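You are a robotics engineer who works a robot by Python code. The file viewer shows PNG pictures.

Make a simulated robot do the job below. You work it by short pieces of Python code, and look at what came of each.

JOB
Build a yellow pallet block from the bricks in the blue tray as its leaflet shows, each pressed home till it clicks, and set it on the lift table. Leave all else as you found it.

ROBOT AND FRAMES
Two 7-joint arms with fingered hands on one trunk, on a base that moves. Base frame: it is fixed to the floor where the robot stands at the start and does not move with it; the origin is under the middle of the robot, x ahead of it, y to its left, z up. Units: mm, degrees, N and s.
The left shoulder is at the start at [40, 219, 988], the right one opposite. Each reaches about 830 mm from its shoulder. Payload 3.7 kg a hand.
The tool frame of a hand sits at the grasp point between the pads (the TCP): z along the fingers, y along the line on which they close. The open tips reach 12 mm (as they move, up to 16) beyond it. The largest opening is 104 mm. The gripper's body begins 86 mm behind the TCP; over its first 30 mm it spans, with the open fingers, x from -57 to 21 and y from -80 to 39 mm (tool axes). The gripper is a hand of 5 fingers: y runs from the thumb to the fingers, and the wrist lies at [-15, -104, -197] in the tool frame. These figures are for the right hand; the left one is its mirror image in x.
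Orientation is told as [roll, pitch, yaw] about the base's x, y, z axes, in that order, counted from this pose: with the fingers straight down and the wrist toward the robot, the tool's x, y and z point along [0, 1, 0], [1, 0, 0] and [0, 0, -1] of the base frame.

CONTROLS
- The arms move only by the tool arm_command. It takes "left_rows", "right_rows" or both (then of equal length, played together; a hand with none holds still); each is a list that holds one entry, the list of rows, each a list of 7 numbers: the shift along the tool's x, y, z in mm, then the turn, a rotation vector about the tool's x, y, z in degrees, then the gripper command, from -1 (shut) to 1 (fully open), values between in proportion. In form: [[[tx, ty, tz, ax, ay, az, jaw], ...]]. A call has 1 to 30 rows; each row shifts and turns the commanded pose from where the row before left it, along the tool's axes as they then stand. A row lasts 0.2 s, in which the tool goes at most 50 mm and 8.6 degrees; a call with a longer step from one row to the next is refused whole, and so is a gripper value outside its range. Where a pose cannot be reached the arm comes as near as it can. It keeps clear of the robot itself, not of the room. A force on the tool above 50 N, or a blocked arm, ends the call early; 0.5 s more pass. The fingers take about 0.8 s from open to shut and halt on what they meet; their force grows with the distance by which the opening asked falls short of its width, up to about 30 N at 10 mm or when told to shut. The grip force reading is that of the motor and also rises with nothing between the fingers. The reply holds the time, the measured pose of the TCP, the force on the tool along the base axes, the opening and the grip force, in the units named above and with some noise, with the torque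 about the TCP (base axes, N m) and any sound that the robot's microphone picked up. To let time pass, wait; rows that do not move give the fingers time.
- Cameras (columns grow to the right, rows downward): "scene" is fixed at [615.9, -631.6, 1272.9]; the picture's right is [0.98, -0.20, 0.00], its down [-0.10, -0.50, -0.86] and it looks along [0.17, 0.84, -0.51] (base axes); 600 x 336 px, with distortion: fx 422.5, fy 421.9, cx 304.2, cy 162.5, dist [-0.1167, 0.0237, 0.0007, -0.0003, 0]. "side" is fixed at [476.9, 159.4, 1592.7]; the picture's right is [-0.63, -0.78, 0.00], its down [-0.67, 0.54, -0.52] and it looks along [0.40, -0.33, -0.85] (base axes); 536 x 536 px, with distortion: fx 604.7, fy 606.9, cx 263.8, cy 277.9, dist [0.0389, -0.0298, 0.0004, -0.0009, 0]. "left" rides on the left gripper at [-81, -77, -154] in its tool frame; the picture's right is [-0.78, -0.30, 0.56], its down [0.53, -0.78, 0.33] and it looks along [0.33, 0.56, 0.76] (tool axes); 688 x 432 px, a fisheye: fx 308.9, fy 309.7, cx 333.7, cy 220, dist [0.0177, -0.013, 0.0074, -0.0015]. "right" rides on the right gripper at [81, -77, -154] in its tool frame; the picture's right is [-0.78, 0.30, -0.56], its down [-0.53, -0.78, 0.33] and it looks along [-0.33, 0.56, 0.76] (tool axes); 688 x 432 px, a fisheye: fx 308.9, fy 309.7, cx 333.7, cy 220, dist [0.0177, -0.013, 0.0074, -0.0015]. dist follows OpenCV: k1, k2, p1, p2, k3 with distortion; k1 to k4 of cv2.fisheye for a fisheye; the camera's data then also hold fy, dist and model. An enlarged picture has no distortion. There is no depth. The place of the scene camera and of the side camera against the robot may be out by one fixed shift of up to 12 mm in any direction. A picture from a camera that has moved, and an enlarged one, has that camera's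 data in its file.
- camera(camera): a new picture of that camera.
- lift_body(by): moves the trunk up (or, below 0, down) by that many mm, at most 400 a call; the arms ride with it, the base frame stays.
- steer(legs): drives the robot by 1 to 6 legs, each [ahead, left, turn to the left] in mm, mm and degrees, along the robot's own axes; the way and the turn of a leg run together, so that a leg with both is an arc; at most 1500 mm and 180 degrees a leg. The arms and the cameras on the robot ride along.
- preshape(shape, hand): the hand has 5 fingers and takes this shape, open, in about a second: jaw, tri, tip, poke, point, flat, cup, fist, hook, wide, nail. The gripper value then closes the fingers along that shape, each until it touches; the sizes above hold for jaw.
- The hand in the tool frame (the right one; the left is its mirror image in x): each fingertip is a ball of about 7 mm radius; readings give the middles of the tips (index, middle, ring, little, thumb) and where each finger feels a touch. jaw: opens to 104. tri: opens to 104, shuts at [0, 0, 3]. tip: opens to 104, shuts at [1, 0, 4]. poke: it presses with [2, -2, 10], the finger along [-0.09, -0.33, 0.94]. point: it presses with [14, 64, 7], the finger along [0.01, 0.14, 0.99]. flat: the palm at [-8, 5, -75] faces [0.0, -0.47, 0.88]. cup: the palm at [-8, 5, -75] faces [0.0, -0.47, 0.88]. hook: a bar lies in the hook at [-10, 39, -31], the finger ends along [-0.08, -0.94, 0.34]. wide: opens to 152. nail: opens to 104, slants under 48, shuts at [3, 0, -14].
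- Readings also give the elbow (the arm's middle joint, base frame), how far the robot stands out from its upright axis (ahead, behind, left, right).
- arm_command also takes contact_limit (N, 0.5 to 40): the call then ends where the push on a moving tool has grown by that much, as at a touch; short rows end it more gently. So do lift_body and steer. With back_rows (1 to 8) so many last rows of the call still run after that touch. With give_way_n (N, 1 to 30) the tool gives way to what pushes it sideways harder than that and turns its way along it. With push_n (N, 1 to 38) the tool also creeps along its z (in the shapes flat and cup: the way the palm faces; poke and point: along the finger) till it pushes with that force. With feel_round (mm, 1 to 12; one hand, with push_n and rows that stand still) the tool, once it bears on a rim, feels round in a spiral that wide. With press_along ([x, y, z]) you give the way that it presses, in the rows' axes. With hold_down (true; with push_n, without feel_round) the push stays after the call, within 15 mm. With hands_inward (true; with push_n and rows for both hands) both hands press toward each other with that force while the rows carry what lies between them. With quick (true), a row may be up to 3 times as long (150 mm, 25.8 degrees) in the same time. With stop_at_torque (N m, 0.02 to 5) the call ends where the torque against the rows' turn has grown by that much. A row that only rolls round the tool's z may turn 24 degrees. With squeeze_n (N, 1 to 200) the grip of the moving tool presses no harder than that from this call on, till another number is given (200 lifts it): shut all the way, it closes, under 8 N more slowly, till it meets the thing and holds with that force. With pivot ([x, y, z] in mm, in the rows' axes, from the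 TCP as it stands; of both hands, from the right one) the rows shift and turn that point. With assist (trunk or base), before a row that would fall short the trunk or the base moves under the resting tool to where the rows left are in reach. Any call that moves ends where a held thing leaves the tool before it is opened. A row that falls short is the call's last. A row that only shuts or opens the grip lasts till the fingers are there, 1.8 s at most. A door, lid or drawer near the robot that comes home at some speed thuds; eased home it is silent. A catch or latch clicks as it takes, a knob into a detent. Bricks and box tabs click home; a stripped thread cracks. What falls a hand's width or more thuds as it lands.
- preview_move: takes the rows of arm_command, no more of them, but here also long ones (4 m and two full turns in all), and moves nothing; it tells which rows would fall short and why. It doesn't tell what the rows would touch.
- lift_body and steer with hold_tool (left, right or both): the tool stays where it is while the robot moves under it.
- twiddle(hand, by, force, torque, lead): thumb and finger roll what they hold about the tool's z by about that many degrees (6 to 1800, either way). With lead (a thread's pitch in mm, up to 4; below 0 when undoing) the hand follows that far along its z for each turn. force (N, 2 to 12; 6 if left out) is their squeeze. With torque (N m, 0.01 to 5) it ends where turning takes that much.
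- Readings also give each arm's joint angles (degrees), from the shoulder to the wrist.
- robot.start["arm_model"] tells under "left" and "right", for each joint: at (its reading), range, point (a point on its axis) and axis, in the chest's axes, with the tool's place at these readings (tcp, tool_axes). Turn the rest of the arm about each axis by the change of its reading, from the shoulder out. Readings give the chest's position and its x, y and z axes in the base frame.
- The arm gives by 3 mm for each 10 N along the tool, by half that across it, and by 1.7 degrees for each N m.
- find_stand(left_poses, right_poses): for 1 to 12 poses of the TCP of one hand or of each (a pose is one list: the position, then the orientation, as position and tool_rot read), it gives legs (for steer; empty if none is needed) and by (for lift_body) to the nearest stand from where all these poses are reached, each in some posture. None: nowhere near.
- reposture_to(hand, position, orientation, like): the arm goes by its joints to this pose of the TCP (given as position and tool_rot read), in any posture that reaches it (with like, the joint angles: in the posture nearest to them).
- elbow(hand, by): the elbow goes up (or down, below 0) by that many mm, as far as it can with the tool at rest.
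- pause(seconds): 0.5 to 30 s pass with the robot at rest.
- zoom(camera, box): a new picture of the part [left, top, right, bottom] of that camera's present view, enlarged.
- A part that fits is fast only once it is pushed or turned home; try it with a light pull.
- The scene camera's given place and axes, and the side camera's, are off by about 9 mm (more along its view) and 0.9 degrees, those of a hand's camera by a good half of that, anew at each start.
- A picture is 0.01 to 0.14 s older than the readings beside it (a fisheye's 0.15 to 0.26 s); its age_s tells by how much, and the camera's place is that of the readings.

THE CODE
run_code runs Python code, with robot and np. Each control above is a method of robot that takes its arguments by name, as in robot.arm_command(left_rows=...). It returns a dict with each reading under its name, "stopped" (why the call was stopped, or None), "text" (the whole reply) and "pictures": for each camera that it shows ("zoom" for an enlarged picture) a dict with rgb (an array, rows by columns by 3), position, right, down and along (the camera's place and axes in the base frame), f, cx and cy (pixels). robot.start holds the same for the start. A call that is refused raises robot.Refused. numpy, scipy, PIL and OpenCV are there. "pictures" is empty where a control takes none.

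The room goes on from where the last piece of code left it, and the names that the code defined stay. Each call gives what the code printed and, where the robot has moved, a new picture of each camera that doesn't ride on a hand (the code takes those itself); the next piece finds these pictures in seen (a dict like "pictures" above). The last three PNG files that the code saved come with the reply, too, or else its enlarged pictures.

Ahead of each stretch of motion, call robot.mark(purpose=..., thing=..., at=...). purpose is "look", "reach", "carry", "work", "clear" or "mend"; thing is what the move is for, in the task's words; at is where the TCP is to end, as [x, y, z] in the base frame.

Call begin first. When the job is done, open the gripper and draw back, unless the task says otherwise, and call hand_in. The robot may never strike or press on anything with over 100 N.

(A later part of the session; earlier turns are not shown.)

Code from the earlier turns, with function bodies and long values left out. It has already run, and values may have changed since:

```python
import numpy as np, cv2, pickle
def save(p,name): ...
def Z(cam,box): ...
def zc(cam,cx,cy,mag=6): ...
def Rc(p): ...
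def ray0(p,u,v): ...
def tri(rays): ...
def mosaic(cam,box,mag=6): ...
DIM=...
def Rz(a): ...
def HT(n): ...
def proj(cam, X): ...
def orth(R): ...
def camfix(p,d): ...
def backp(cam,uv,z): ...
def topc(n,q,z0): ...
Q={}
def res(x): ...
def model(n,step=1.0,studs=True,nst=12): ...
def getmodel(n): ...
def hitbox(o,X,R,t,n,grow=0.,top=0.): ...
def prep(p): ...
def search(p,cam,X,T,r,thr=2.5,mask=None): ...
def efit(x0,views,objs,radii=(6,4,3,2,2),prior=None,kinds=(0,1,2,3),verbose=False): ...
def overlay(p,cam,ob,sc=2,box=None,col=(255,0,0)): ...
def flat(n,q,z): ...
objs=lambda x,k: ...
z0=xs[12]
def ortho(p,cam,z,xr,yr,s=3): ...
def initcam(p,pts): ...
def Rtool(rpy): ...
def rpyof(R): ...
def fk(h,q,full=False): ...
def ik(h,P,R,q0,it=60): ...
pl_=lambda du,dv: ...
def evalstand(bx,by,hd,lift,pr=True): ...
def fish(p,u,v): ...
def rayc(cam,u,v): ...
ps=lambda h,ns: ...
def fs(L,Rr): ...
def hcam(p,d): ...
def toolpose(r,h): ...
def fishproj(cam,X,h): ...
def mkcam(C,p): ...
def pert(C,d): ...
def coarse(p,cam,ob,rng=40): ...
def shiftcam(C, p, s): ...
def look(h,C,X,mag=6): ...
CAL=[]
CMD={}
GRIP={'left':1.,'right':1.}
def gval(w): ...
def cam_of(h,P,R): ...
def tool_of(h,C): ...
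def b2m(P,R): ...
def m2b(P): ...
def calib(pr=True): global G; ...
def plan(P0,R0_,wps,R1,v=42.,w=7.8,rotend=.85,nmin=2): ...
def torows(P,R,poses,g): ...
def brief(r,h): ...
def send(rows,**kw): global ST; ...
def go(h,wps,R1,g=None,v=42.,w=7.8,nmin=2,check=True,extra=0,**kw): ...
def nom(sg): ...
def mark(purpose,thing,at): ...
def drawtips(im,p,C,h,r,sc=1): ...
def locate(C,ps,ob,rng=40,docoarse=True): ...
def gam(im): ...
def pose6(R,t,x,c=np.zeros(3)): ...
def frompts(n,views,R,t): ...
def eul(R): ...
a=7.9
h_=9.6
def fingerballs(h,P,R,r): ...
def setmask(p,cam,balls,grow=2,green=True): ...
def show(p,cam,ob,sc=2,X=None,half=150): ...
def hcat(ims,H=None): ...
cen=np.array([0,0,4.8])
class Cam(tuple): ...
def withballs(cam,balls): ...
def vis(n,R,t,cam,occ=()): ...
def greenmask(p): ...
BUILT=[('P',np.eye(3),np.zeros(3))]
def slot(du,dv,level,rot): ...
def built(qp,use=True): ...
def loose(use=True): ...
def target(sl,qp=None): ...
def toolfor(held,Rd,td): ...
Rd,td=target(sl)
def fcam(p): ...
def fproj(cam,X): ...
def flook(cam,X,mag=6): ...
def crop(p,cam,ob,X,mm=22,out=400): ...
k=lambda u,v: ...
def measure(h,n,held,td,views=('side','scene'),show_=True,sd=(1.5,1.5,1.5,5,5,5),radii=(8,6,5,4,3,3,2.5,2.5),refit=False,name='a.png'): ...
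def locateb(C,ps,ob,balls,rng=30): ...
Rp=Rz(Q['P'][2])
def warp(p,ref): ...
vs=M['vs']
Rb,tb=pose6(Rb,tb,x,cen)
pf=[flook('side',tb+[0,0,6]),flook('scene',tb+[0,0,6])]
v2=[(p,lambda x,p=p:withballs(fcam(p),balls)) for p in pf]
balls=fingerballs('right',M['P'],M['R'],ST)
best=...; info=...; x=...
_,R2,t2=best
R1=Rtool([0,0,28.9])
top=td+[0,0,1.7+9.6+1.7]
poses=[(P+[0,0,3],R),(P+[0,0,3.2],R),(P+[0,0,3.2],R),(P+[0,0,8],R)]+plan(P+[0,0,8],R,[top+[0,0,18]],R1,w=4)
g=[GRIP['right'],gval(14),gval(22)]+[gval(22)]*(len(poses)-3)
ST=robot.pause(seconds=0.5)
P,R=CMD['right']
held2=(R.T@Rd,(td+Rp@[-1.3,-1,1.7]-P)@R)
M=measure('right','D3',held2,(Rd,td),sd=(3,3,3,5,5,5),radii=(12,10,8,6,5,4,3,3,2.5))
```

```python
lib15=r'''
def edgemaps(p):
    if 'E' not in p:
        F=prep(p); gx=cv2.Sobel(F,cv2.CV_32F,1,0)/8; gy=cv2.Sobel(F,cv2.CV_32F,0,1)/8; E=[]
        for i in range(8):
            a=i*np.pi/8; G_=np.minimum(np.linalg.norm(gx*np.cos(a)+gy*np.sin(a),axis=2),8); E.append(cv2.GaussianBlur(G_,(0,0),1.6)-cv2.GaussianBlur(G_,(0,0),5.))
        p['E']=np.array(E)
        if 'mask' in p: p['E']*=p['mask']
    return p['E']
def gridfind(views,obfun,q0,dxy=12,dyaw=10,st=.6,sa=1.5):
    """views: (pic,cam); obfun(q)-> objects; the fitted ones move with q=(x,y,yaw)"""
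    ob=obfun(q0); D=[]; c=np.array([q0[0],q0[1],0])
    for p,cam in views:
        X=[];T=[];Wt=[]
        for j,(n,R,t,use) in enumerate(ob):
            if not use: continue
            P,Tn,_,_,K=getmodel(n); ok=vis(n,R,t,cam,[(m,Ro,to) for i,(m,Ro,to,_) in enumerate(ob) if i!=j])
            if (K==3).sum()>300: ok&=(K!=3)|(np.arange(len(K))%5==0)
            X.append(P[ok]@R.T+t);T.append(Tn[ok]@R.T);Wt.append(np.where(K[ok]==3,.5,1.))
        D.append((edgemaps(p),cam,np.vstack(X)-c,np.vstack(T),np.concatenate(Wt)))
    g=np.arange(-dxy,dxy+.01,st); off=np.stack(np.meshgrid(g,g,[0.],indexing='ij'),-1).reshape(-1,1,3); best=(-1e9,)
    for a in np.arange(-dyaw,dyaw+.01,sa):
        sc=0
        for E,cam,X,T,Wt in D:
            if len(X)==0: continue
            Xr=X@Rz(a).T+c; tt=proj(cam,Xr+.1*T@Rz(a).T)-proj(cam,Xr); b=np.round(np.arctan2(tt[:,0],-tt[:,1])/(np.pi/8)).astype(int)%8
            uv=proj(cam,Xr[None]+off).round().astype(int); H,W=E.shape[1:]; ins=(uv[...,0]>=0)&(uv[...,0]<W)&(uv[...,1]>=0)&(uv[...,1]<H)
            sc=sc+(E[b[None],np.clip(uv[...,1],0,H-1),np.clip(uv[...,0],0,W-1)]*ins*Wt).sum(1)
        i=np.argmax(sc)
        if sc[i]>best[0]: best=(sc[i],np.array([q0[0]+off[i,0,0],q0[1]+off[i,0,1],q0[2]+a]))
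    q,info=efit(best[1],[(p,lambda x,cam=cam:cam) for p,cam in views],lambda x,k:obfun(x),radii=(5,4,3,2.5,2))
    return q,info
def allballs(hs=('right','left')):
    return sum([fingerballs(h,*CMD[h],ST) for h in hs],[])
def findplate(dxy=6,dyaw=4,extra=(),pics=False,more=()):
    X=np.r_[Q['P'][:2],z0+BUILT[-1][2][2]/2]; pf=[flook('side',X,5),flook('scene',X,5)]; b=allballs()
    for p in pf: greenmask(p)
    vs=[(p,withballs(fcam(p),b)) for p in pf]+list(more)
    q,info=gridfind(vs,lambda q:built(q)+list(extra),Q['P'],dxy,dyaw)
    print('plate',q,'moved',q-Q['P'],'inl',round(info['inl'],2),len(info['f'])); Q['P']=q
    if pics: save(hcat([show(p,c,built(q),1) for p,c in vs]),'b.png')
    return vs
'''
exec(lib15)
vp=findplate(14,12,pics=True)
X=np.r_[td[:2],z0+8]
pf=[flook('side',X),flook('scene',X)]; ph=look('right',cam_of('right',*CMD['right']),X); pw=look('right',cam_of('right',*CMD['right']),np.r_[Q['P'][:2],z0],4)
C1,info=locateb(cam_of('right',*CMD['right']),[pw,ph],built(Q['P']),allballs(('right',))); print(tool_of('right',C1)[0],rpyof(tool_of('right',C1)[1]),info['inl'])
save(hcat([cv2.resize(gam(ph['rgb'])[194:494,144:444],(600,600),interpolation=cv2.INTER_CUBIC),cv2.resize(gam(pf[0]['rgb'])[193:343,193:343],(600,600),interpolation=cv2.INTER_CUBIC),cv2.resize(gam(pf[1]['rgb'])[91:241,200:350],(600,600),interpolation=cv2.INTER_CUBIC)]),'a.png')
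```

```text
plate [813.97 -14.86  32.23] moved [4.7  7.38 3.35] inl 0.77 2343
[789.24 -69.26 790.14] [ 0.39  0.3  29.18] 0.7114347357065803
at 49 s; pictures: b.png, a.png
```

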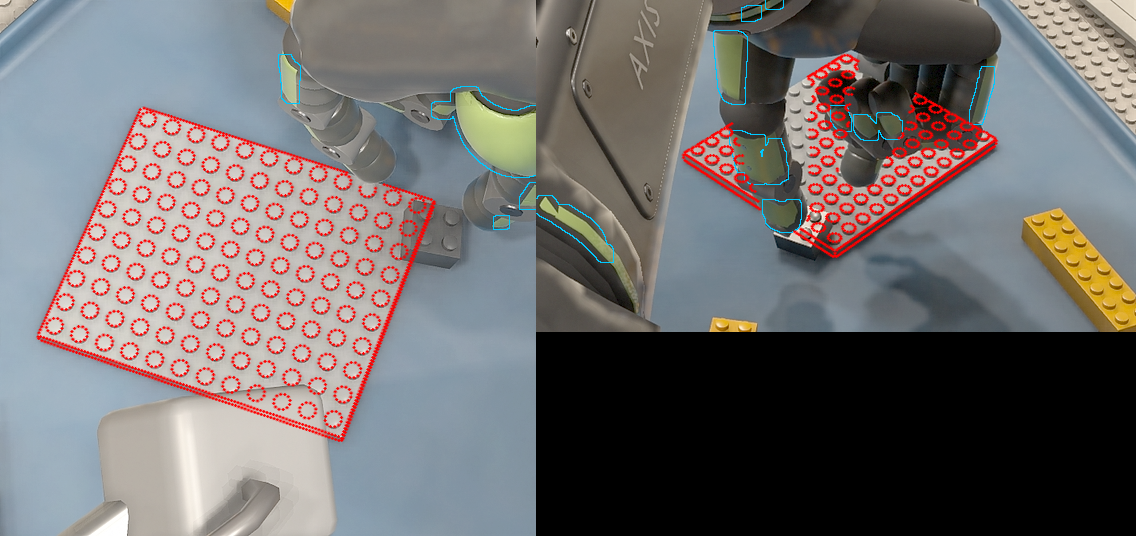

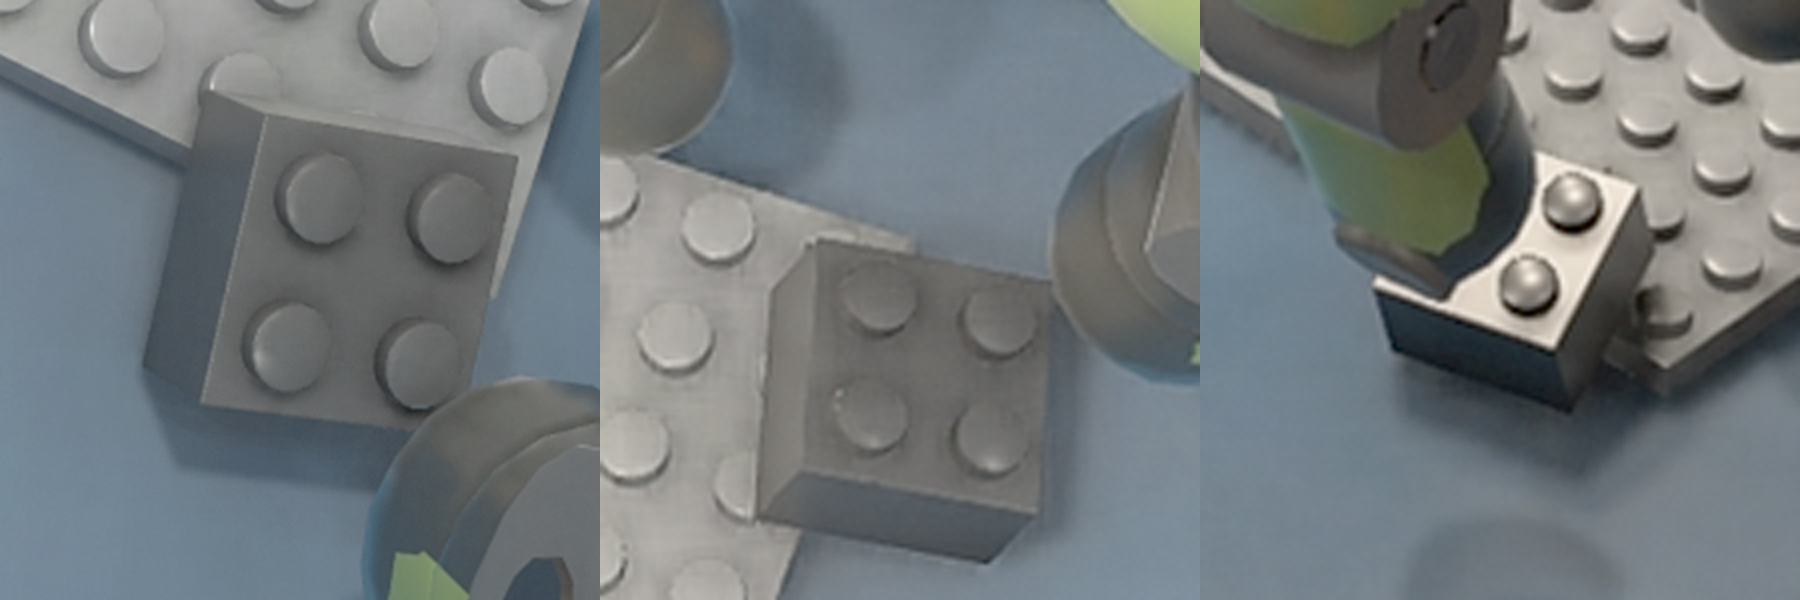

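```python
b=allballs(('right',))
vs=[(ph,withballs(mkcam(C1,ph),b)),(pf[0],withballs(fcam(pf[0]),b)),(pf[1],withballs(fcam(pf[1]),b))]
Rb,tb,f=frompts('D3',[(vs[0][1],[((a,a,h_),(144+266/2,194+113/2)),((a,a,0),(144+212/2,194+90/2)),((-a,a,0),(144+143/2,194+365/2)),((-a,a,h_),(144+202/2,194+403/2)),((a,-a,h_),(144+518/2,194+156/2))]),
 (vs[1][1],[((a,a,h_),(193+203/4,193+470/4)),((-a,a,h_),(193+435/4,193+511/4)),((a,-a,h_),(193+220/4,193+241/4)),((a,a,0),(193+158/4,193+519/4))]),
 (vs[2][1],[((-a,-a,h_),(200+357/4,91+346/4)),((a,-a,h_),(200+440/4,91+189/4)),((-a,a,h_),(200+175/4,91+279/4))])],Rd,td)
vsf=[(p,lambda x,c=c:c) for p,c in vs]
x,info=efit(np.zeros(6),vsf,lambda x,k:[('D3',*pose6(Rb,tb,x,cen),True)]+built(Q['P'],False),radii=(5,4,3,3,2.5,2.5),prior=lambda x:x/np.array([1.5,1.5,1.5,3,3,3]))
Rb,tb=pose6(Rb,tb,x,cen); Rp=Rz(Q['P'][2]); tp=np.r_[Q['P'][:2],z0]
print(tb,(tb-tp)@Rp,eul(Rb),eul(Rp.T@Rb),info['inl'])
for i,j in ((1,1),(1,-1),(-1,1),(-1,-1)): print(i,j,(tb+Rb@[i*a,j*a,0]-tp)@Rp)
for c in ([-47.9,-39.9],[-47.9,-30],[-44,-36],[-44,-28]):
    print(c,[(tp+Rp@np.r_[c,z]-tb)@Rb for z in (3.2,4.9)])
save(hcat([crop(p,c,[('D3',Rb,tb,True)]+built(Q['P']),tb+[0,0,4],18,400) for p,c in vs]),'a.png')
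```

```text
[785.93 -64.39 759.33] [-50.14 -26.94   3.  ] [ -1.98 -19.68  48.83] [ -1.98 -19.68  16.6 ] 0.8983050847457628
1 1 [-45.17 -17.22   5.41]
1 -1 [-40.84 -32.41   5.92]
-1 1 [-59.43 -21.47   0.08]
-1 -1 [-55.1  -36.66   0.6 ]
[-47.9, -39.9] [array([ -1.4 , -13.07,   0.26]), array([ -0.83, -13.13,   1.86])]
[-47.9, -30] [array([ 1.26, -3.56, -0.36]), array([ 1.83, -3.61,  1.24])]
[-44, -36] [array([  3.17, -10.4 ,  -1.28]), array([  3.74, -10.45,   0.32])]
[-44, -28] [array([ 5.32, -2.71, -1.79]), array([ 5.89, -2.76, -0.19])]
at 49 s; pictures: a.png
```

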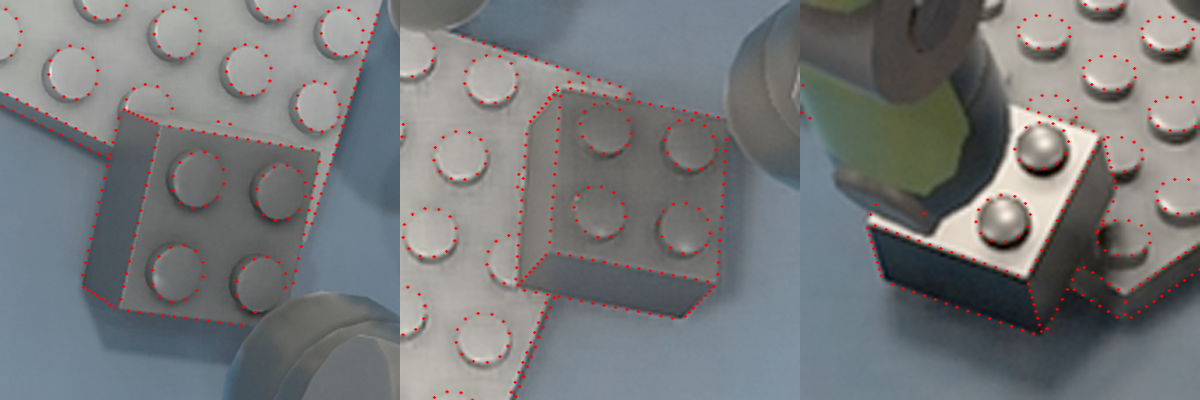

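```python
CMD['right']=tool_of('right',C1); CAL.append(('right',*toolpose(ST,'right'),C1,1.))
Rg=Rb@Rtool([0,0,-90]); Pg=tb+Rb@[0,0,12.9]; print(Pg,rpyof(Rg))
mark('mend','dark grey 2x2 brick',Pg)
Ph=Pg+Rb@[0,0,9]
rows=go('right',[Ph+[0,0,12],Ph],Rg,gval(26),check='only')
r=go('right',[Ph+[0,0,12],Ph],Rg,gval(26))
ST=robot.pause(seconds=0.5); brief(ST,'right')
P,R=CMD['right']; held2=(R.T@Rb,(tb-P)@R)
M=measure('right','D3',held2,(Rb,tb),sd=(.5,.5,.5,1,1,1),radii=(5,4,3,3,2.5))
```

```text
[782.74 -67.37 771.47] [ 19.69  -1.86 -41.84]
every row is in reach
right fingertips at the last pose, as now bent (base frame): [[786.0, -85.0, 774.0], [752.0, -88.0, 820.0], [736.0, -99.0, 821.0], [727.0, -107.0, 823.0], [758.0, -60.0, 774.0]]
right t 51.8 stop None pos [778.86 -69.5  779.95] rot [19.7, -2.0, -41.9] F [0.4, -0.8, 0.7] w 24.7 gf 0.0 tips [-0.5, 20.2, 4.4] [-0.6, -21.3, 2.8] elb [554.5, -339.7, 892.0]
    ["right joints allow a turn about the tool's z of: [50.0, -360.0]"]
right t 52.3 stop None pos [780.06 -67.6  779.24] rot [19.7, -1.9, -41.8] F [0.3, 0.6, 1.2] w 24.7 gf 0.0 tips [-0.5, 20.2, 4.4] [-0.6, -21.3, 2.8] elb [557.0, -335.6, 892.1]
    ['left_mean force: [0.01, 0.13, -0.11]', 'right_mean force: [0.4, 0.1, -0.15]']
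tool [781.85 -68.05 780.23] [ 19.6   -1.98 -41.57] err [1.34 1.39 0.29] inl 0.59 [10  4]
brick off (u,v,z) [2.05 0.47 0.5 ] rot [-0.69  0.25  0.2 ] inl 0.66 [(52, 142), (33, 114), (13, 143)] sd [0.1  0.1  0.21 0.58 0.62 0.42] slip [ 0.13  0.18  0.23 -0.52 -0.35 -0.32]
at 52 s; pictures: scene, side, a.png
```

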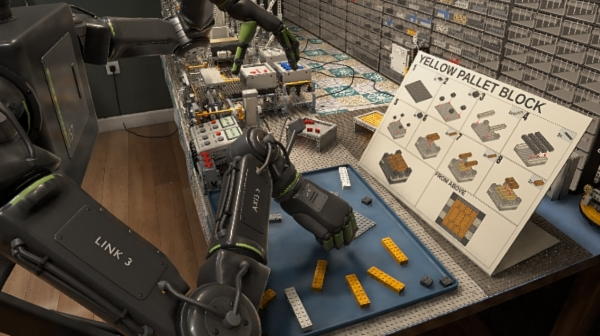

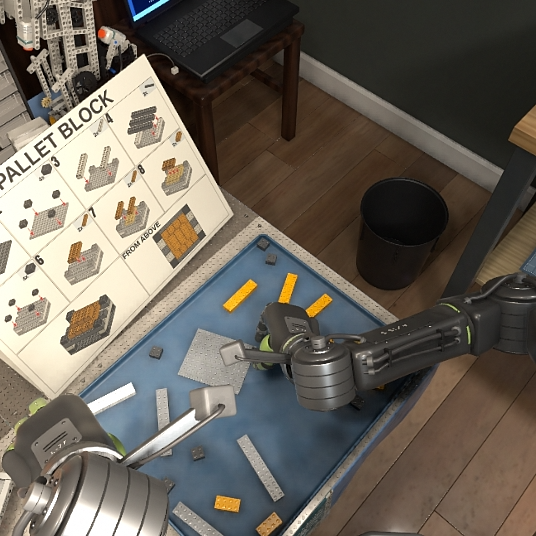

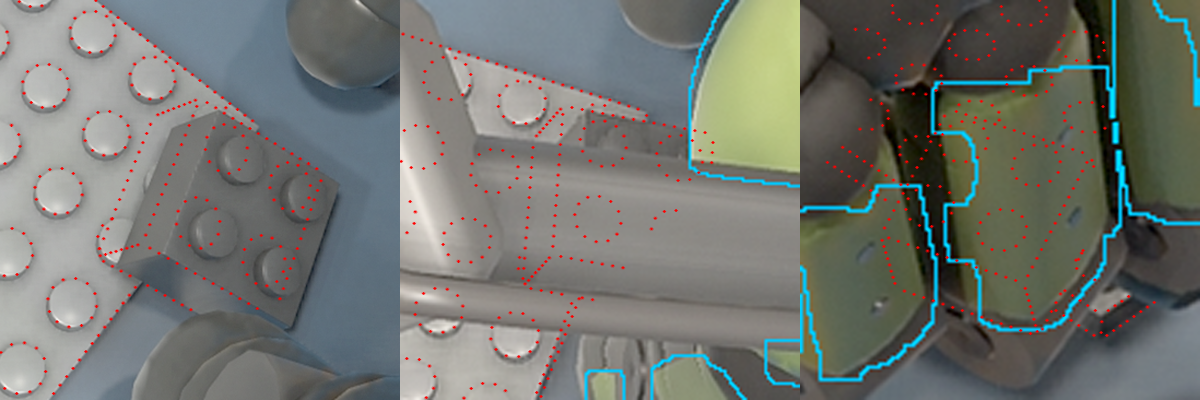

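```python
P,R=CMD['right']=(M['P'],M['R']); CAL.append(('right',*toolpose(ST,'right'),M['C'],1.))
poses=plan(P,R,[Pg+Rb@[0,0,5],Pg],Rg,v=5,nmin=3); n=len(poses)
poses+=[(Pg,Rg)]*3
r=send({'right':torows(P,R,poses,[gval(26)]*n+[gval(18),gval(6),gval(6)])},squeeze_n=10); CMD['right']=poses[-1]
held=(Rg.T@Rb,(tb-Pg)@Rg)
r=go('right',[Pg+[0,0,14]],Rg,v=7)
ST=robot.pause(seconds=0.5); brief(ST,'right')
sl=slot(-40,-32,0,0); Rd,td=target(sl)
M=measure('right','D3',held,(Rd,td),views=(),sd=(1,1,1,5,5,5),radii=(12,10,8,6,5,4,3,3,2.5))
print(M['held'][1],eul(M['held'][0].T@held[0]))
```

```text
right t 54.6 stop None pos [780.26 -67.3  774.94] rot [19.8, -2.0, -42.3] F [-1.7, -0.2, 7.2] w 7.3 gf 6.3 tips [2.2, 6.4, 3.4] [-0.9, -7.3, 1.9] elb [550.1, -336.4, 890.6]
    ['left_mean force: [0.32, -0.35, 0.16]', 'right_mean force: [-0.98, -0.62, 1.38]', "right joints allow a turn about the tool's z of: [20.0, -360.0]"]
right t 55.8 stop stopped in row 3 (right hand): the held thing left the tool; the commanded pose is now the measured one pos [779.96 -67.5  783.54] rot [19.7, -2.1, -42.3] F [-0.4, 0.0, -0.4] w 5.5 gf 0.2 tips [1.6, 10.2, 4.0] [0.2, -10.5, 2.8] elb [556.1, -336.1, 891.2]
    ["right joints allow a turn about the tool's z of: [50.0, -120.0]", 'stopped in row 3 (right hand): the held thing left the tool; the commanded pose is now the measured one']
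right t 56.4 stop None pos [779.96 -67.6  783.64] rot [19.7, -2.1, -42.3] F [-0.1, -0.4, -0.1] w 5.7 gf 0.0 tips [1.6, 10.2, 4.0] [0.2, -10.5, 2.8] elb [556.1, -336.1, 891.2]
    ['left_mean force: [0.53, 0.15, 0.03]', 'right_mean force: [-0.15, -0.28, -0.47]']
tool [782.24 -66.64 783.64] [ 19.7   -2.07 -42.07] err [2.29 0.86 0.1 ] inl 0.58 [ 9 10]
brick off (u,v,z) [-9.64  5.77 11.87] rot [ -1.73 -21.61  20.49] inl 0.82 [(11, 60)] sd [0.29 0.37 0.86 1.81 2.49 0.66] slip [ 0.5  -0.05 -0.16  1.77 -0.88  4.21]
[ 0.39  0.24 13.16] [-1.96  1.99 -3.75]
at 56 s; pictures: scene, side, a.png
```

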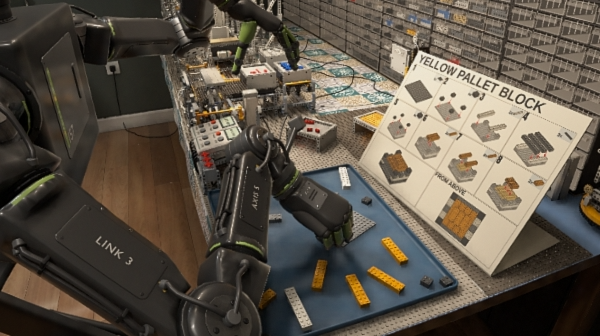

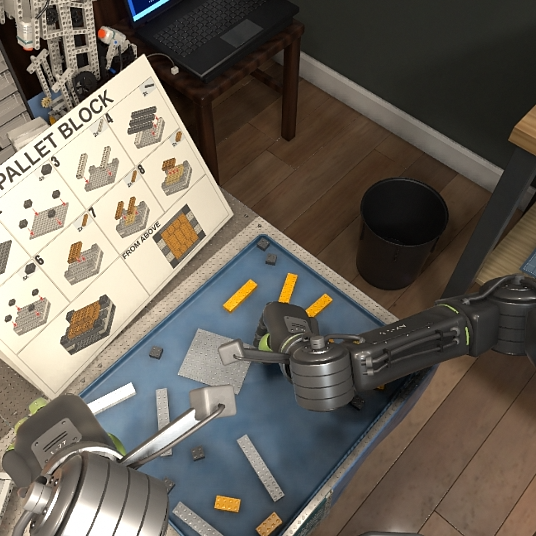

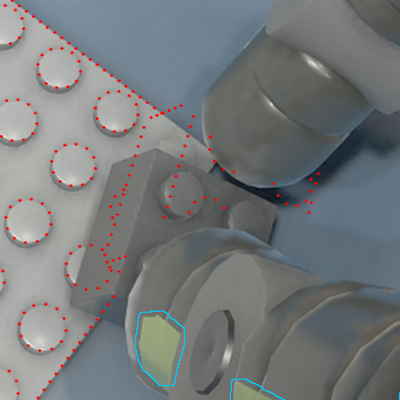

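```python
CMD['right']=(M['P'],M['R'])
ph=M['vs'][0][0]; pw=M['pw']; b=allballs(('right',))
Cc=cam_of('right',*CMD['right'])
pl2=[look('right',Cc,np.r_[Q[n][:2],z0],5) for n in ('G2','D4')]
C1,info=locateb(Cc,pl2,loose(),b); print(tool_of('right',C1)[0],rpyof(tool_of('right',C1)[1]),info['inl'])
vp=findplate(4,3,more=[(pw,withballs(mkcam(C1,pw),b))])
C1,info=locateb(C1,[pw,ph],built(Q['P']),b); print(tool_of('right',C1)[0],info['inl'])
cam=withballs(mkcam(C1,ph),b)
x,info=efit(np.zeros(6),[(ph,lambda x:cam)],lambda x,k:[('D3',*pose6(Rb,tb,x,cen),True)]+built(Q['P'],False),radii=(14,12,10,8,6,5,4,3,3,2.5,2.5),prior=lambda x:x/np.array([2,2,.4,4,4,6]))
R2,t2=pose6(Rb,tb,x,cen); print(x,t2,eul(R2),info['inl'])
save(hcat([crop(ph,cam,[('D3',R2,t2,True)]+built(Q['P']),tb+[0,0,4],22,600),crop(ph,cam,[],tb+[0,0,4],22,600)]),'a.png')
```

```text
[772.46 -71.9  771.07] [ 25.11   0.38 -42.75] 0.6551724137931034
plate [813.99 -14.82  32.25] moved [0.02 0.04 0.03] inl 0.73 2255
[775.53 -70.95 783.76] 0.5692307692307692
[ 0.65 -0.53  0.    3.08 -0.99  3.86] [786.57 -64.6  759.42] [ -0.7  -22.69  52.22] 0.6470588235294118
at 56 s; pictures: a.png
```

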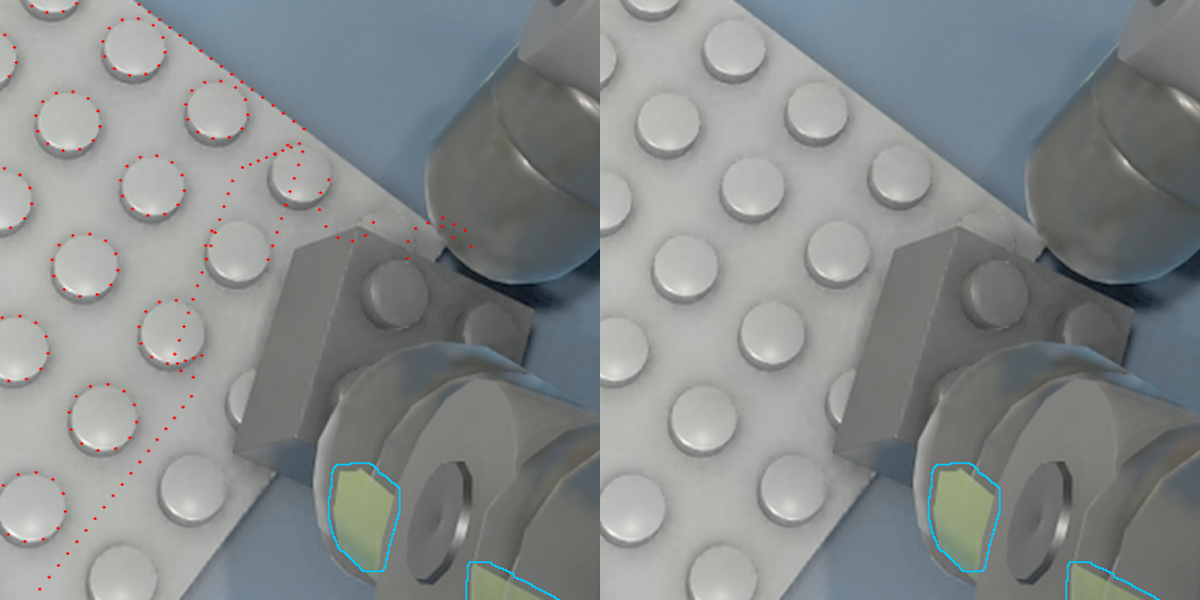

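```python
C1=M['C']; CAL.append(('right',*toolpose(ST,'right'),C1,1.))
s=calib(); print(s.fun[:len(CAL)*6].reshape(-1,6)[-7:])
CMD['right']=tool_of('right',C1); print(CMD['right'][0],b2m(*toolpose(ST,'right'))[0]); b=allballs(('right',))
cam=withballs(mkcam(C1,ph),b)
x,info=efit(np.zeros(6),[(ph,lambda x:cam)],lambda x,k:[('D3',*pose6(Rb,tb,x,cen),True)]+built(Q['P'],False),radii=(14,12,10,8,6,5,4,3,3,2.5,2.5),prior=lambda x:x/np.array([2,2,.4,4,4,6]))
R2,t2=pose6(Rb,tb,x,cen); print(x,t2,eul(R2),info['inl'])
im=drawtips(overlay(ph,cam,[('D3',R2,t2,True)]+built(Q['P']),1),ph,C1,'right',ST)
save(gam(im),'a.png')
```

```text
G [11.28  3.54  2.6  -0.03 -0.03  0.05] R [  80.11  -70.34 -152.27] [0.31 0.25 0.41] L [ -79.75  -76.02 -153.28] [ 0.09 -0.17 -0.01] rms 0.47
[[ 0.51  0.15  0.2  -0.04  0.17 -0.05]
 [-0.17  0.08 -0.01 -0.1  -0.7  -0.14]
 [ 0.08 -0.03  1.04  0.2   0.37 -0.02]
 [ 0.49 -1.15 -1.08  0.25  0.21  0.09]
 [-0.26  0.4  -0.7  -0.37  0.02 -0.03]
 [-0.23 -0.76  1.32 -0.82 -0.05  0.21]
 [ 0.58  1.6  -0.33  0.42  0.05  0.2 ]]
[781.96 -68.01 783.32] [781.61 -68.96 783.52]
[ 0.29  0.76 -0.01  9.42 -3.57  9.84] [786.23 -62.71 759.65] [  1.09 -29.35  57.41] 0.7619047619047619
at 56 s; pictures: a.png
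```

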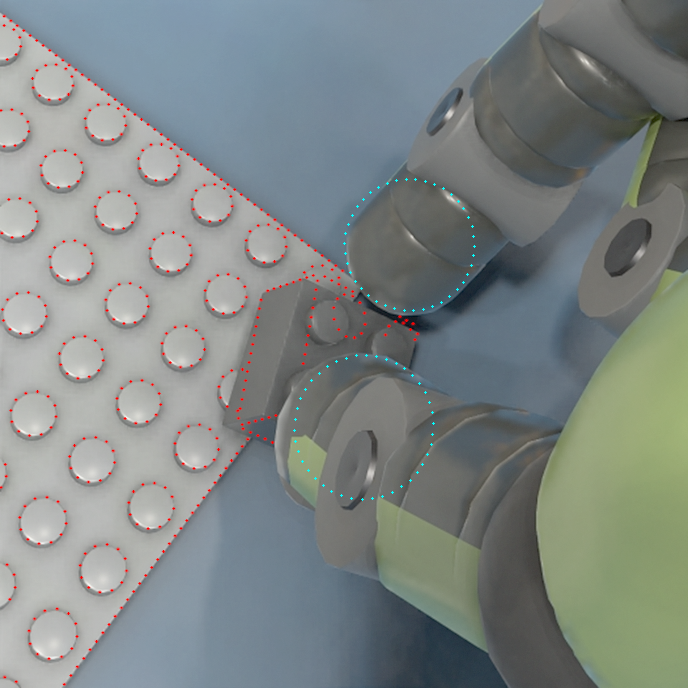

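```python
r=go('right',[Ph+[0,1,0]],Rg,gval(26),v=5)
ST=robot.pause(seconds=0.5); brief(ST,'right')
Cc=cam_of('right',*CMD['right']); b=allballs(('right',))
ph=look('right',Cc,tb+[0,0,6]); pw=look('right',Cc,np.r_[Q['P'][:2],z0],4); greenmask(ph)
C1,info=locateb(Cc,[pw,ph],built(Q['P'])+[('D3',Rb,tb,False)],b,rng=18); print(tool_of('right',C1)[0]-CMD['right'][0],info['inl'])
cam=withballs(mkcam(C1,ph),b)
for d0 in ([0,0,0],[0,1.5,0],[-1,1,0],[1,1.5,0]):
    x,info=efit(np.r_[d0,0,0,0],[(ph,lambda x:cam)],lambda x,k:[('D3',*pose6(Rb,tb,x,cen),True)]+built(Q['P'],False),radii=(14,12,10,8,6,5,4,3,3,2.5,2.5),prior=lambda x:x/np.array([2,2,.4,2,2,6]))
    R2,t2=pose6(Rb,tb,x,cen); print(x,t2,eul(R2),info['inl'],info['n'])
save(hcat([crop(ph,cam,[('D3',R2,t2,True)]+built(Q['P']),tb+[0,0,4],22,600)]),'a.png')
```

```text
right t 57.2 stop None pos [780.11 -68.27 781.02] rot [19.8, -2.1, -41.7] F [0.3, 0.8, -0.2] w 24.5 gf 0.0 tips [-0.1, 19.9, 4.0] [-0.1, -20.7, 3.1] elb [555.4, -332.1, 894.8]
    ["right joints allow a turn about the tool's z of: [50.0, -360.0]"]
right t 57.7 stop None pos [780.11 -68.37 780.82] rot [19.8, -2.1, -41.7] F [1.5, 1.1, -0.3] w 24.6 gf 0.1 tips [-0.1, 19.9, 4.0] [-0.1, -20.7, 3.1] elb [553.5, -337.2, 890.9]
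    ['left_mean force: [-0.14, -0.24, 0.26]', 'right_mean force: [-0.24, -0.07, 0.07]']
[-0.13  0.51  0.06] 0.569077306733167
[ 0.36  1.77 -0.36 -1.64 -1.93  4.27] [786.37 -62.66 758.98] [ -4.67 -19.6   54.  ] 0.7850467289719626 [(0, 0, 107, 135)]
[ 0.37  1.77 -0.36 -1.65 -1.94  4.27] [786.37 -62.66 758.98] [ -4.68 -19.6   54.01] 0.7850467289719626 [(0, 0, 107, 135)]
[ 0.37  1.77 -0.36 -1.65 -1.94  4.27] [786.37 -62.66 758.98] [ -4.68 -19.6   54.  ] 0.7850467289719626 [(0, 0, 107, 135)]
[ 0.37  1.77 -0.36 -1.65 -1.93  4.28] [786.37 -62.66 758.98] [ -4.68 -19.6   54.01] 0.7850467289719626 [(0, 0, 107, 135)]
at 58 s; pictures: scene, side, a.png
```

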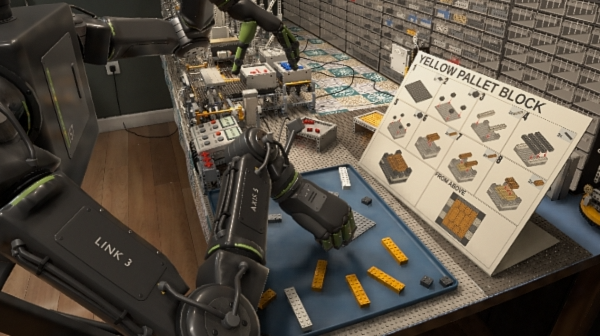

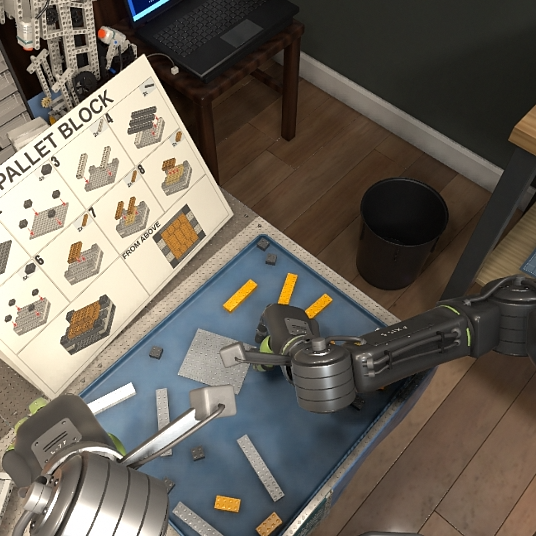

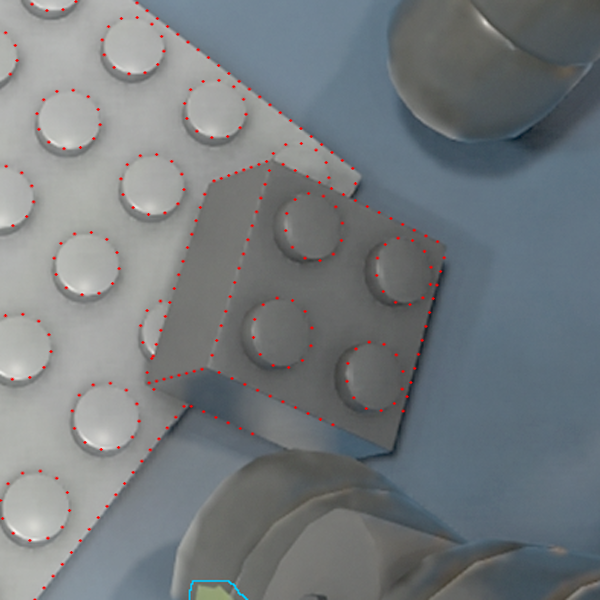

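```python
Rb,tb=R2,t2
P,R=CMD['right']=tool_of('right',C1)
Rg=Rb@Rtool([0,0,-90]); Pg=tb+Rb@[-2,0,12.0]; print(Pg,rpyof(Rg))
poses=plan(P,R,[Pg+Rb@[0,0,5],Pg],Rg,v=5,nmin=3); n=len(poses)
poses+=[(Pg,Rg)]*3
r=send({'right':torows(P,R,poses,[gval(26)]*n+[gval(17),gval(8),gval(8)])}); CMD['right']=poses[-1]
held=(Rg.T@Rb,(tb-Pg)@Rg)
r=go('right',[Pg+[0,0,12]],Rg,v=6)
ST=robot.pause(seconds=0.5); brief(ST,'right')
ph=look('right',cam_of('right',*CMD['right']),CMD['right'][0]-[0,0,5]); save(gam(ph['rgb']),'a.png')
```

```text
[782.11 -66.85 769.58] [ 19.66  -4.41 -37.56]
right t 61.2 stop None pos [782.22 -67.67 769.32] rot [19.5, -4.0, -37.7] F [-1.2, -0.6, 4.5] w 7.6 gf 2.5 tips [0.8, 8.4, 3.6] [-0.1, -10.3, 1.7] elb [551.9, -339.8, 892.2]
    ['left_mean force: [0.08, -0.03, 0.09]', 'right_mean force: [-0.96, -0.71, 3.4]', "right joints allow a turn about the tool's z of: [60.0, -360.0]"]
right t 62.4 stop None pos [784.51 -68.56 782.52] rot [19.5, -4.0, -37.7] F [0.8, 0.0, 0.8] w 5.1 gf 0.8 tips [1.1, 10.3, 3.6] [0.5, -11.9, 2.9] elb [554.7, -337.3, 894.9]
    ['right_touch: [[0.5, 6.6, 3.9], -, -, -, [0.0, -8.7, 2.9]]', "right joints allow a turn about the tool's z of: [20.0, -120.0]"]
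right t 62.9 stop None pos [784.41 -68.76 782.22] rot [19.5, -4.0, -37.7] F [0.1, 0.1, 0.0] w 6.1 gf 0.7 tips [0.6, 10.1, 5.4] [0.5, -11.9, 2.9] elb [553.0, -343.9, 889.9]
    ['left_mean force: [-0.21, -0.28, 0.24]', 'right_mean force: [0.15, -0.33, 0.18]', 'right_touch: [[1.4, 7.0, 3.5], -, -, -, [0.0, -8.4, 3.2]]']
at 63 s; pictures: scene, side, a.png
```

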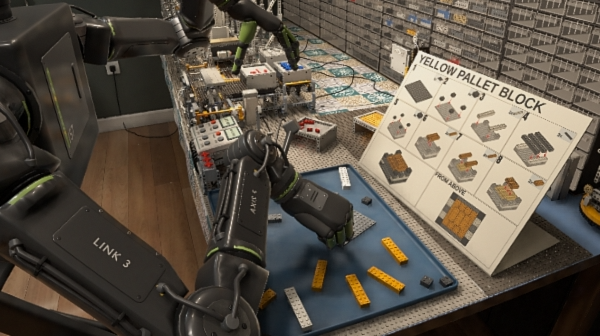

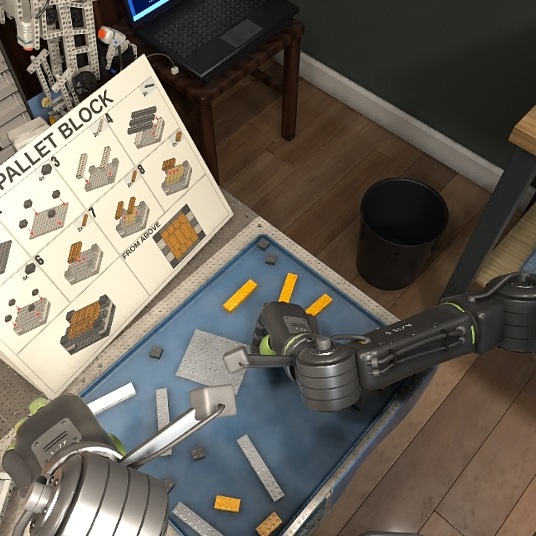

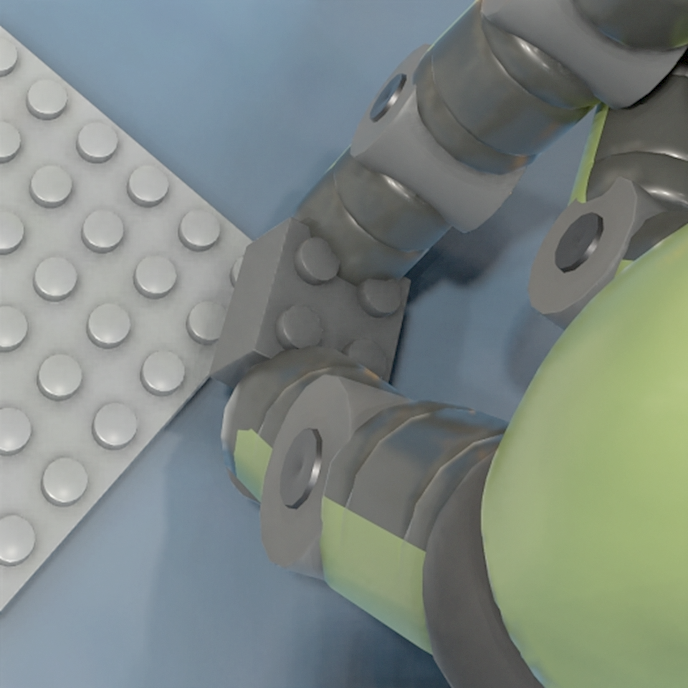

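```python
lib16=r'''
def fitbrick(n,Rb,tb,vs,others,sd=(1.5,1.5,1.5,5,5,5),rng=25):
    cen=np.array([0,0,4.8]); p,cf=vs[0]; cam=cf(0); best=None
    s,_=coarse(p,cam,[(n,Rb,tb,True)],rng); d=(tb-cam[0])@cam[1][2]; sh=(s[0]*cam[1][0]+s[1]*cam[1][1])*d/cam[2]
    v=(tb-cam[0])/np.linalg.norm(tb-cam[0]); sh=sh-v*(sh@v)
    for x0 in (np.zeros(6),np.r_[sh,0,0,0]):
        x,info=efit(x0,vs,lambda x,k:[(n,*pose6(Rb,tb,x,cen),True)]+others,radii=(10,8,6,5,4,3,3,2.5,2.5),prior=lambda x:x/np.array(sd))
        sc=(abs(info['f'])<.8).sum()
        if best is None or sc>best[0]: best=(sc,x,info)
    _,x,info=best; return (*pose6(Rb,tb,x,cen),x,info)
def measure(h,n,held,sl,views=('side','scene'),sd=(1.5,1.5,1.5,5,5,5),name='a.png',plate=False,quiet=False):
    if plate: findplate(*([] if plate is True else plate))
    td=target(sl)
    C=cam_of(h,*CMD[h]); Pc,Rc_=CMD[h]
    Xb=Pc+Rc_@held[1]+[0,0,6]; L=max(DIM[n])
    if L<=4: ph=[look(h,C,Xb)]
    else:
        ax=(Rc_@held[0])[:,0]; ph=[look(h,C,Xb+ax*s*(L*4-16)) for s in (1,-1)]
    pw=look(h,C,np.r_[Q['P'][:2],z0+BUILT[-1][2][2]],4)
    pf=[flook(c,Xb) for c in views]
    for p in ph+[pw]+pf: greenmask(p)
    Rb,tb=Rc_@held[0],Pc+Rc_@held[1]
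    balls=fingerballs(h,Pc,Rc_,ST)
    C1,info=locateb(C,[pw]+ph,built(Q['P'])+[(n,Rb,tb,False)],balls,rng=int(3.3*pw['f']/200))
    P,R=tool_of(h,C1); balls=fingerballs(h,P,R,ST); Rb,tb=R@held[0],P+R@held[1]
    print('tool',P,rpyof(R),'err',P-Pc,'inl',round(info['inl'],2),info['shift'])
    vs=[(p,lambda x,p=p:withballs(mkcam(C1,p),balls)) for p in ph]+[(p,lambda x,p=p:withballs(fcam(p),balls)) for p in pf]
    Rb,tb,x,info=fitbrick(n,Rb,tb,vs,built(Q['P'],False),sd)
    Rp=Rz(Q['P'][2]); off=(tb-td[1])@Rp
    print('brick off (u,v,z)',off,'rot',eul(td[0].T@Rb),'inl',round(info['inl'],2),[m[2:] for m in info['n']],'sd',info['sd'],'slip',x)
    print('   tips in brick',[(P+R@np.array(ST[h+'_fingertips'][k])-tb)@Rb for k in (0,4)])
    ob=[(n,Rb,tb,True)]+built(Q['P']); mm=max(20,min(L*4+8,34))
    save(hcat([crop(p,cf(0),ob,tb+[0,0,6]+(0 if (L<=4 or i>1) else Rb[:,0]*(1-2*i)*(L*4-20)),mm if (i>1 or L<=4) else 28) for i,(p,cf) in enumerate(vs)]),name)
    return dict(P=P,R=R,Rb=Rb,tb=tb,held=(R.T@Rb,(tb-P)@R),C=C1,vs=vs,pw=pw,info=info,off=off,rot=eul(td[0].T@Rb))
def rest(h,s=.5):
    global ST
    ST=robot.pause(seconds=s)
    if 'sound' in ST['text'] or 'click' in ST['text']: brief(ST,h)
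'''
exec(lib16)
M=measure('right','D3',held,sl,views=(),sd=(1.5,1.5,.7,6,6,6),plate=(9,8))
print(M['held'][1],eul(M['held'][0]))
```

```text
plate [815.17 -11.93  32.9 ] moved [1.18 2.89 0.65] inl 0.77 1910
tool [783.62 -68.   782.09] [ 19.42  -4.08 -37.64] err [ 1.51 -1.14  0.51] inl 0.59 [-6 11]
brick off (u,v,z) [-12.82   4.04  11.11] rot [  2.5  -16.66  22.98] inl 0.83 [(65, 77)] sd [0.19 0.23 0.49 0.6  0.61 0.2 ] slip [-1.16 -0.47 -0.75  1.53  6.87  4.2 ]
   tips in brick [array([ -0.65, -10.4 ,   8.27]), array([-0.01, 11.72,  7.9 ])]
[ 0.51 -1.3  12.26] [-172.48   -2.54   -2.2 ]
at 63 s; pictures: a.png
```

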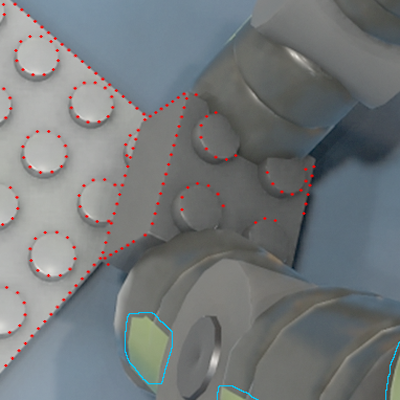

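```python
held=M['held']; CMD['right']=(M['P'],M['R']); CAL.append(('right',*toolpose(ST,'right'),M['C'],1.))
sl=slot(-40,-32,0,90); Rd,td=target(sl); Pt,Rt=toolfor(held,Rd,td+[0,0,5]); print(Pt,rpyof(Rt))
mark('carry','dark grey 2x2 brick',Pt-[0,0,2.5])
r=go('right',[Pt+[0,0,12],Pt],Rt); rest('right')
M=measure('right','D3',held,sl)
```

```text
[799.29 -61.62 776.81] [ 2.83 -7.42 30.68]
right t 65.4 stop None pos [800.01 -60.05 775.12] rot [2.9, -7.8, 30.6] F [-0.1, 0.8, -0.1] w 5.7 gf 1.0 tips [0.6, 10.1, 5.4] [0.5, -11.9, 2.9] elb [562.5, -415.9, 973.7]
    ['right_touch: [[1.0, 7.5, 4.3], -, -, -, [0.4, -8.3, 2.7]]', "right joints allow a turn about the tool's z of: [140.0, -190.0]"]
tool [798.75 -60.42 775.14] [ 2.94 -7.85 30.54] err [-0.54  1.21 -1.67] inl 0.74 [8 2]
brick off (u,v,z) [-0.12  1.6   3.49] rot [-1.32  0.7  -0.13] inl 0.85 [(75, 80), (81, 90), (58, 59)] sd [0.06 0.03 0.06 0.3  0.43 0.21] slip [-0.6   0.02  0.15 -0.19 -1.17 -0.  ]
   tips in brick [array([ -1.03, -10.94,   7.93]), array([-0.4 , 11.19,  7.91])]
at 66 s; pictures: scene, side, a.png
```

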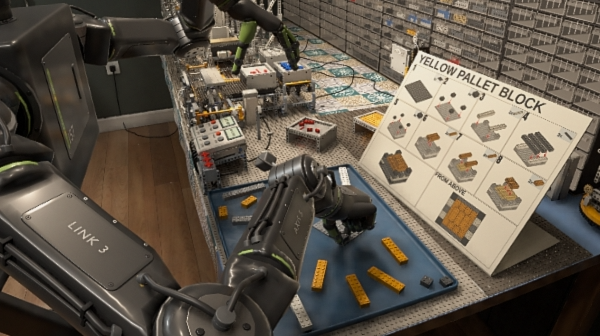

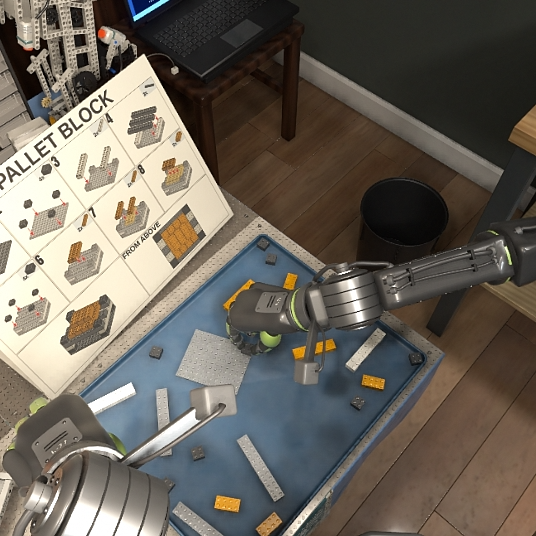

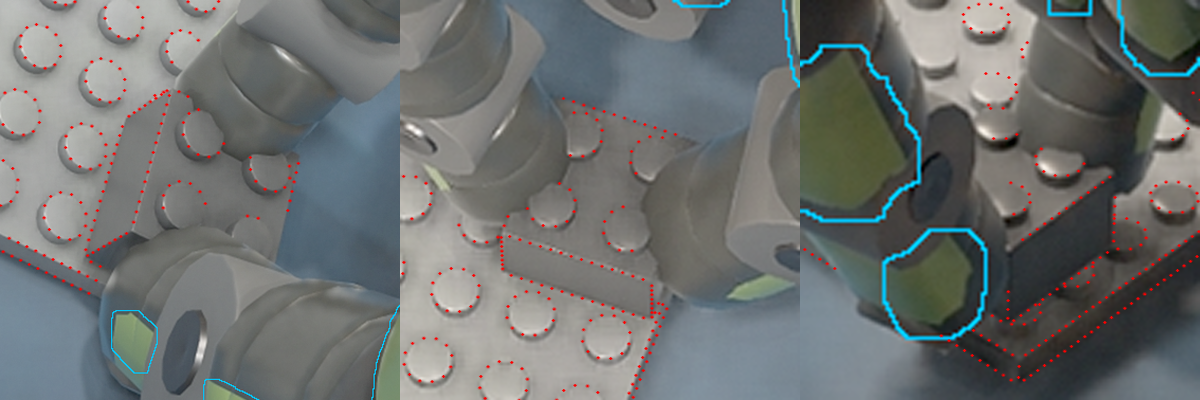

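```python
lib17=r'''
def nudge(h,M,sl,z,gain=.9,rot=False,nmin=2):
    P,R=CMD[h]=(M['P'],M['R']); CAL.append((h,*toolpose(ST,h),M['C'],1.))
    Rd,td=target(sl)
    if rot is False: Pt,Rt=P+td+[0,0,z]-M['tb'],R
    elif rot=='yaw':
        Rt=Rz(-M['rot'][2])@R; Pt=td+[0,0,z]-Rt@M['held'][1]
    else: Pt,Rt=toolfor(M['held'],Rd,td+[0,0,z])
    tbn=Pt+Rt@M['held'][1]; Pt=Pt-(1-gain)*(tbn-M['tb'])*[1,1,0]
    r=go(h,[Pt],Rt,v=6,w=4,nmin=nmin,check=False); rest(h)
'''
exec(lib17)
nudge('right',M,sl,3.0)
M=measure('right','D3',M['held'],sl)
```

```text
right t 66.7 stop None pos [798.41 -61.36 774.72] rot [3.0, -7.8, 30.4] F [0.3, -0.1, 0.2] w 5.7 gf 0.9 tips [0.6, 10.1, 5.4] [0.5, -11.9, 2.9] elb [558.6, -419.4, 975.0]
    ['right_touch: [[1.0, 7.1, 4.8], -, -, -, [-0.1, -9.3, 3.2]]', "right joints allow a turn about the tool's z of: [140.0, -30.0]"]
tool [798.76 -61.98 774.69] [ 3.02 -7.84 30.51] err [-0.86 -0.42  0.04] inl 0.74 [ 2 -3]
brick off (u,v,z) [-1.02  0.24  3.09] rot [-1.36  0.66 -0.25] inl 0.81 [(75, 81), (88, 91), (61, 62)] sd [0.07 0.03 0.06 0.3  0.43 0.21] slip [-0.03 -0.07  0.05 -0.01 -0.06 -0.1 ]
   tips in brick [array([ -0.97, -11.01,   7.87]), array([-0.37, 11.12,  7.86])]
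at 67 s; pictures: scene, side, a.png
```

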